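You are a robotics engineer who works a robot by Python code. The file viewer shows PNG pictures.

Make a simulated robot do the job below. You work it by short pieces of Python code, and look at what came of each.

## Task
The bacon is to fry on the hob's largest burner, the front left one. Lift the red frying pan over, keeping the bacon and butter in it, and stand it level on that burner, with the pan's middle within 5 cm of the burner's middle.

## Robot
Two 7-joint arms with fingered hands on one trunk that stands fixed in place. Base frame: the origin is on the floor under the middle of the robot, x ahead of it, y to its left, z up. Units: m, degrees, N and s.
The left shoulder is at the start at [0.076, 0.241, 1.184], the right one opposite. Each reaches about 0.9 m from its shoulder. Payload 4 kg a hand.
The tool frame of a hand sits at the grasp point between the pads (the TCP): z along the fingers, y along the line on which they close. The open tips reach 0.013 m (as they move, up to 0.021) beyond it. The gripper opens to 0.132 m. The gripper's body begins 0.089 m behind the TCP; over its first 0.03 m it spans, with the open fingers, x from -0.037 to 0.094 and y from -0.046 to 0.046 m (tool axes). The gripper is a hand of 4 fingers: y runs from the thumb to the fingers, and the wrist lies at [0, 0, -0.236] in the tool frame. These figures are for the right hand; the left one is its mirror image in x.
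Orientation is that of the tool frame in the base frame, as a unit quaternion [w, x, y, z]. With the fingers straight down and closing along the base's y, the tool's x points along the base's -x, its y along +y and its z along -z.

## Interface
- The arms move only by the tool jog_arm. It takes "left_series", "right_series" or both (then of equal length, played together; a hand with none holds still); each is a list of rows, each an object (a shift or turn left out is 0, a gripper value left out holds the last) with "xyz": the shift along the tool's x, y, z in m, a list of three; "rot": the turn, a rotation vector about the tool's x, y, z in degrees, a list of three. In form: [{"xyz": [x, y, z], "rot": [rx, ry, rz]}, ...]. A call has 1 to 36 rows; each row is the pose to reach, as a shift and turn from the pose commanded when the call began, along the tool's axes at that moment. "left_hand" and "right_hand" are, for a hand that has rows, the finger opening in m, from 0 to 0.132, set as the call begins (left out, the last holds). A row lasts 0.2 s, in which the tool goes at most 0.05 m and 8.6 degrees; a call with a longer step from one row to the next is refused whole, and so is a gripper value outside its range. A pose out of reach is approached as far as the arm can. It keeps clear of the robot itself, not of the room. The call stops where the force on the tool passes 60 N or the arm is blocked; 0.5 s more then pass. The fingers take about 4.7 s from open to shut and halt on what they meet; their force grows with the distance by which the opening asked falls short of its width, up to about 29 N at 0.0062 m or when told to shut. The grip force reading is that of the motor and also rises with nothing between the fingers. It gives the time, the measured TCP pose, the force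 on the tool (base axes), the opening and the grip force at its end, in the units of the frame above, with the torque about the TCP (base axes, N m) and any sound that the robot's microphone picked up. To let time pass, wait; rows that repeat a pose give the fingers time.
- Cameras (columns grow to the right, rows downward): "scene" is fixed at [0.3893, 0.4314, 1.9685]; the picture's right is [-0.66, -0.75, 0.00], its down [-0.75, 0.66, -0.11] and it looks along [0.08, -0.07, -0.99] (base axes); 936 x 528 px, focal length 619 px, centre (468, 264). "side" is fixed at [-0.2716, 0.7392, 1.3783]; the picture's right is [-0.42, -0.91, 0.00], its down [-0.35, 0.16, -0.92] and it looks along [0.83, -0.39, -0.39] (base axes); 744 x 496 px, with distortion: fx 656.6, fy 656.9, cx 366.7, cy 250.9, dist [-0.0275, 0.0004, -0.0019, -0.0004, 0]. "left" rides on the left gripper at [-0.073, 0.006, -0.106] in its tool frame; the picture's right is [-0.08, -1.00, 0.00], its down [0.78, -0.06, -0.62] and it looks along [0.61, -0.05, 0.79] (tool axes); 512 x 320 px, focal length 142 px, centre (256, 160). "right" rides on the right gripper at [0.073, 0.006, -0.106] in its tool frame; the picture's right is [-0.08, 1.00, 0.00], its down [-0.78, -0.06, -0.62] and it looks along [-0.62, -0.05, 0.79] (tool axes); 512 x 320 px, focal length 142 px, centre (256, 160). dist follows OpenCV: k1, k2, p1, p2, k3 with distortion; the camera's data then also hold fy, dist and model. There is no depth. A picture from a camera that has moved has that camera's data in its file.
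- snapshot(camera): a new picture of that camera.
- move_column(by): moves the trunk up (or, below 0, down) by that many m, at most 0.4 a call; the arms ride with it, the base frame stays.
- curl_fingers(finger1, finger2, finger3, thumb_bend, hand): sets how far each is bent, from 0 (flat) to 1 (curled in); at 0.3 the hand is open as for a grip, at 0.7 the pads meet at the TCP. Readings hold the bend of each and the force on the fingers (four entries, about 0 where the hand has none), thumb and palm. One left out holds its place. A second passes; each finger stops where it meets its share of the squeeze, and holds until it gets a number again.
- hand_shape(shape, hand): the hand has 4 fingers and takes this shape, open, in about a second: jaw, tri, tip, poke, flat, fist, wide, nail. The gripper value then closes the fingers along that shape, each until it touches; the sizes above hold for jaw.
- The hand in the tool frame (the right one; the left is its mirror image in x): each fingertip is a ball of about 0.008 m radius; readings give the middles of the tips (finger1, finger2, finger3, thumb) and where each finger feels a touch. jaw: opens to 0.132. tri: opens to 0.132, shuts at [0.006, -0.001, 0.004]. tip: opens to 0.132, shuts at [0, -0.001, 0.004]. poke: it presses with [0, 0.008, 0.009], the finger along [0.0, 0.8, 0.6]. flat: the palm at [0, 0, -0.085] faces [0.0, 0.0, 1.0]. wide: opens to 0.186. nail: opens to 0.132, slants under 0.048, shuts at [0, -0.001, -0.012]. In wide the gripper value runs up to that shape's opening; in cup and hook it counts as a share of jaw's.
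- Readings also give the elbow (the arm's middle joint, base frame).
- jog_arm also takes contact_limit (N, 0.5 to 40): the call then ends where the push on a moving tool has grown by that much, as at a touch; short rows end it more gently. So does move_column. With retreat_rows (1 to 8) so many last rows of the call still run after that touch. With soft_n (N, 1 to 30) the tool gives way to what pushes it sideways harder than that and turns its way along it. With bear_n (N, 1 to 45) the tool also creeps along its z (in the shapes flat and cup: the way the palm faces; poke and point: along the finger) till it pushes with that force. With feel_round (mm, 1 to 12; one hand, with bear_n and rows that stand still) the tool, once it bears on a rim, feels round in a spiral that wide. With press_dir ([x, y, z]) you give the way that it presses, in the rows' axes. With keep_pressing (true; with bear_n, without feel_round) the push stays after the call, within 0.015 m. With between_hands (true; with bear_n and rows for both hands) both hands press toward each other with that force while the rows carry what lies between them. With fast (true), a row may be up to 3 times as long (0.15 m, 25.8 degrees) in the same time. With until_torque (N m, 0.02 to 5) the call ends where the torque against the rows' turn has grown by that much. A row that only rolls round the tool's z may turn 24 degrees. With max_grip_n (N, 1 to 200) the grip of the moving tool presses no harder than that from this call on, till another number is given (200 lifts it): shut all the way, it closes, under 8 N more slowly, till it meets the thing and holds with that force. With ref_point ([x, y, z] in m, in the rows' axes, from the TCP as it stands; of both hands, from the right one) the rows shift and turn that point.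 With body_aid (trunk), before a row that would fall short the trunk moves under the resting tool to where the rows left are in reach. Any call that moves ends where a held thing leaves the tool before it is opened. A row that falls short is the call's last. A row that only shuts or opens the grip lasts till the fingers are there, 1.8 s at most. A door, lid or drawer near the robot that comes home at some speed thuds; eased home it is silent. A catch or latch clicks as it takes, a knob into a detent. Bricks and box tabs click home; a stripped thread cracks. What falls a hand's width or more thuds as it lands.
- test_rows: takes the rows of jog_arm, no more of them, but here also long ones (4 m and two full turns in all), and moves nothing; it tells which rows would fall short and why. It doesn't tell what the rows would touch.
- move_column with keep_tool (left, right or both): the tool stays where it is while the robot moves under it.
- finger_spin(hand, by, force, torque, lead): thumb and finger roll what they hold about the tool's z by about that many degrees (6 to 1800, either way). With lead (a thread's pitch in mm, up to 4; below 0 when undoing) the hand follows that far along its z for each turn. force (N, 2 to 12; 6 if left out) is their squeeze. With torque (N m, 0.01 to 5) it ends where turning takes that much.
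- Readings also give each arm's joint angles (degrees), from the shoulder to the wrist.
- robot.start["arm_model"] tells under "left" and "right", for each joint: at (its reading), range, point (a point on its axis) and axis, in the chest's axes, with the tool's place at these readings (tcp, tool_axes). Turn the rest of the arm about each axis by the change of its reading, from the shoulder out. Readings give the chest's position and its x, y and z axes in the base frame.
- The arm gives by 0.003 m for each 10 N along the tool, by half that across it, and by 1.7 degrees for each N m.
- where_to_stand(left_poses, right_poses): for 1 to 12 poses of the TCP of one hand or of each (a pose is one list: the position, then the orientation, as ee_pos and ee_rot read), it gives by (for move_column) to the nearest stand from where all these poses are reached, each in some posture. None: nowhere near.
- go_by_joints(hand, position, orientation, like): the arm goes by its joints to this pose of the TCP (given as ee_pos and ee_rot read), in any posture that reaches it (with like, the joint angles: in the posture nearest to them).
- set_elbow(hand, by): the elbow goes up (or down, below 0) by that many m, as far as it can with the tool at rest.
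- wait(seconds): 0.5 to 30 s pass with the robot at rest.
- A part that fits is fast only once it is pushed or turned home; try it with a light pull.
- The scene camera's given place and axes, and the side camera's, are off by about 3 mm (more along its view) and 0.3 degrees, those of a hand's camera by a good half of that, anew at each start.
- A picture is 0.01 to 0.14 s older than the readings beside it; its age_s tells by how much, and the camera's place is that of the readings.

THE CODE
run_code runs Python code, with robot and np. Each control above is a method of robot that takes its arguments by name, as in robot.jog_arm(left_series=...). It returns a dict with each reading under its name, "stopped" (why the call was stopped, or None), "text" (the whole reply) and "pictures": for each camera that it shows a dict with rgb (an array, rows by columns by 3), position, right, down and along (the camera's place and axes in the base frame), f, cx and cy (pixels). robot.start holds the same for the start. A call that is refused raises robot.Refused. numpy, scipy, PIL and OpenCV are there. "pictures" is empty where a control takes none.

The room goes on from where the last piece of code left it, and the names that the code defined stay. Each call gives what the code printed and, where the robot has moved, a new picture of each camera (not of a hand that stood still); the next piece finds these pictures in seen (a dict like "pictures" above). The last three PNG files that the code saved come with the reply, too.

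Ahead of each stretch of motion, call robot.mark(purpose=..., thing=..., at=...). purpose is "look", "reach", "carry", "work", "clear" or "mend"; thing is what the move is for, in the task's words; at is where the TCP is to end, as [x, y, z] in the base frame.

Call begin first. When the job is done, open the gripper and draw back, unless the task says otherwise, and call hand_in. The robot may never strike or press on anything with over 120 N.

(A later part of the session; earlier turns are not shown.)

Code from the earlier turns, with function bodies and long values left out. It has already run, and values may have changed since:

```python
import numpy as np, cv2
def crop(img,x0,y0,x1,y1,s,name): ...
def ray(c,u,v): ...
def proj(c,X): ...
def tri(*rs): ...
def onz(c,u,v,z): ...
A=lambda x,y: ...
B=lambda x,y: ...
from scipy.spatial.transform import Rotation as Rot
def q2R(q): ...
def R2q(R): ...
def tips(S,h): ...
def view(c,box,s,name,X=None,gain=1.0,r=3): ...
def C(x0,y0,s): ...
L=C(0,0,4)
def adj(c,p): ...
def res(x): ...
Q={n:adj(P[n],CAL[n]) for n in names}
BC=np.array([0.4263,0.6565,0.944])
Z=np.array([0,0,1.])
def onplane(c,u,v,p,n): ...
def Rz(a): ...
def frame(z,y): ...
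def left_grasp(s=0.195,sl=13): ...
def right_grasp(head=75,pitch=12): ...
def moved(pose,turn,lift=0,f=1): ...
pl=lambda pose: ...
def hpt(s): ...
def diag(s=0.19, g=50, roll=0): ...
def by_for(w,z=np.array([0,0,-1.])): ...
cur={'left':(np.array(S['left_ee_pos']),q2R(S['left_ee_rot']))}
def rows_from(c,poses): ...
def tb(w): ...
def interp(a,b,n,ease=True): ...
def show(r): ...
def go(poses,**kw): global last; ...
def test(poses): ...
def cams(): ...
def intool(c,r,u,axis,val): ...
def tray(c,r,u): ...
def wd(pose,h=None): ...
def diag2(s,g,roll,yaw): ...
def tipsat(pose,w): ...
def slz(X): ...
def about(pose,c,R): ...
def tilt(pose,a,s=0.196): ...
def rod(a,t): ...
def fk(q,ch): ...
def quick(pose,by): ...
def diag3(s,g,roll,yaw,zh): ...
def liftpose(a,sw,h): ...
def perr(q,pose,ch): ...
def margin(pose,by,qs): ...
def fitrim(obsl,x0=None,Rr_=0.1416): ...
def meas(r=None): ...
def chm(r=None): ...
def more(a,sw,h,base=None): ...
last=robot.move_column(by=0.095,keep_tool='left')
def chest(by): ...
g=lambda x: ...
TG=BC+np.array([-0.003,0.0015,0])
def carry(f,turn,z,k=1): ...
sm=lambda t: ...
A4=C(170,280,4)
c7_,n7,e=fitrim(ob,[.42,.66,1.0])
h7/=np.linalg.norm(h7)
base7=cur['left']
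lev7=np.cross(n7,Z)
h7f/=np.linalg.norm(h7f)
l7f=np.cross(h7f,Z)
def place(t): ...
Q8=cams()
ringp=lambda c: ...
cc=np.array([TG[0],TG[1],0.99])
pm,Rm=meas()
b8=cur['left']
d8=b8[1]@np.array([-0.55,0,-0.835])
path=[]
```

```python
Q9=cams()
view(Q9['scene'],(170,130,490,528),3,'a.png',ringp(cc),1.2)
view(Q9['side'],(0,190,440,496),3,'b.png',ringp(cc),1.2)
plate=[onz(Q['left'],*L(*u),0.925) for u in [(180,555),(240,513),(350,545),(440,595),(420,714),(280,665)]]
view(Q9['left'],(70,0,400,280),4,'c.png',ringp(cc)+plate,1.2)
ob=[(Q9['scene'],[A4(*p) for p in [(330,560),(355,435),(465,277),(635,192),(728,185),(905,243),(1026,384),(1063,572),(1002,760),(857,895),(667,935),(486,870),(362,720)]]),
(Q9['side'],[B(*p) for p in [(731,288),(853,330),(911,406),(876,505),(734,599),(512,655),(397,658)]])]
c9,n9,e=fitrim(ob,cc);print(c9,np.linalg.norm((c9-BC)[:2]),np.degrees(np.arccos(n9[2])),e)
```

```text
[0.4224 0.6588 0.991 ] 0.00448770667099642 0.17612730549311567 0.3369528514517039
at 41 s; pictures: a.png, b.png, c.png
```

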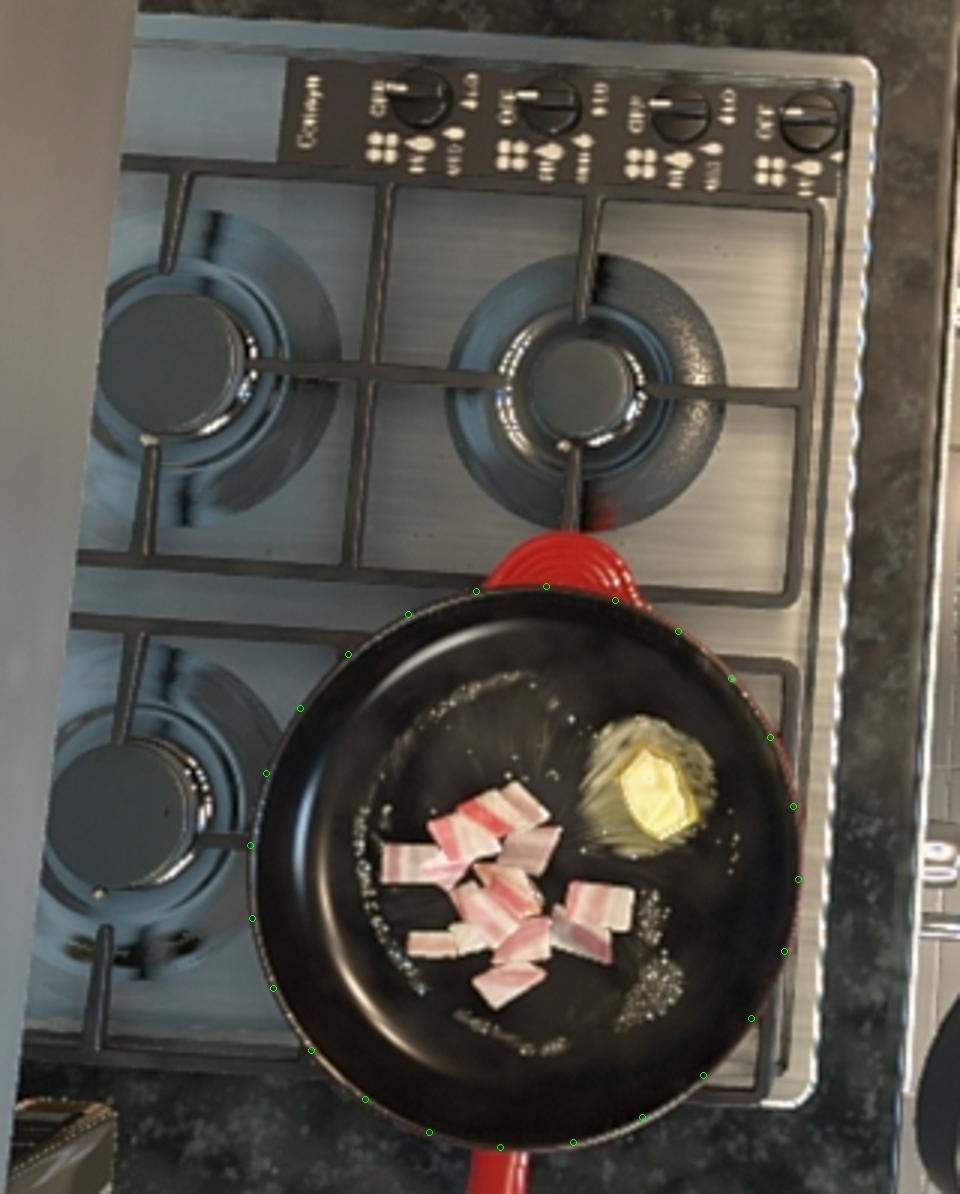

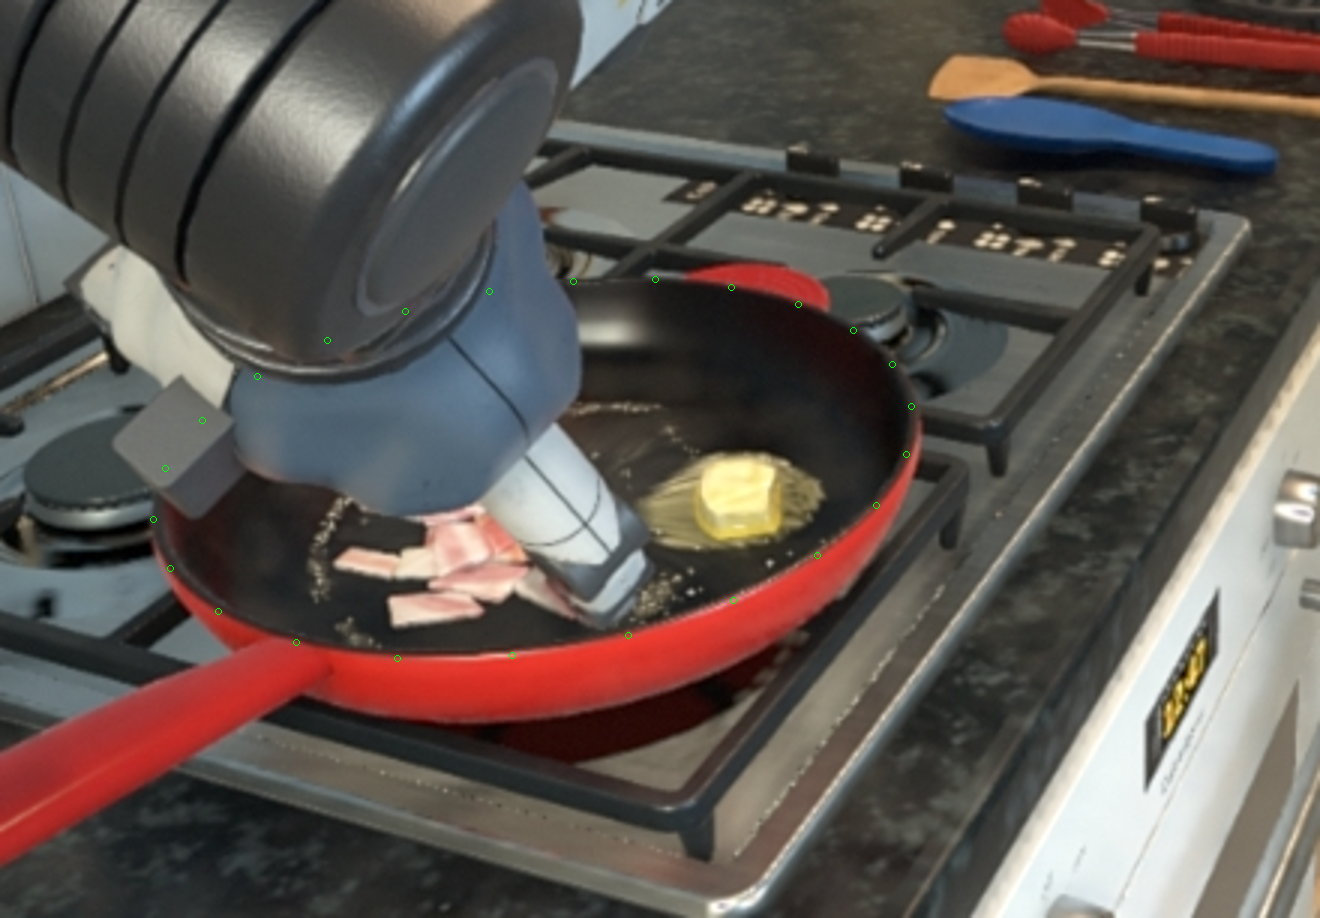

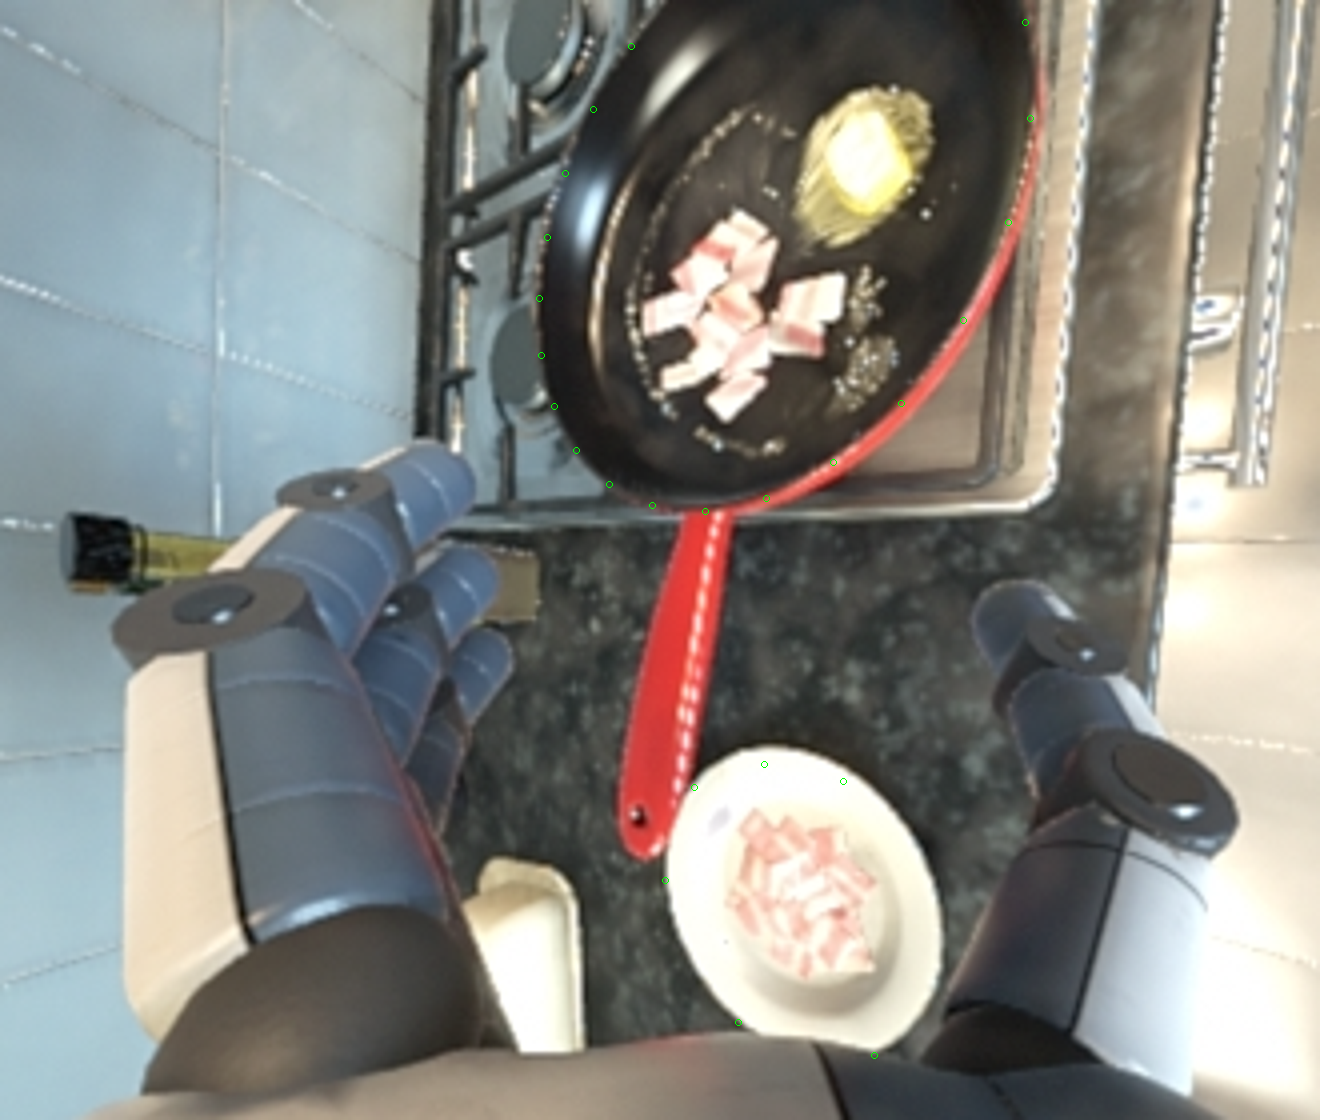

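Request:
hand_in()

```text
Handed in.
```

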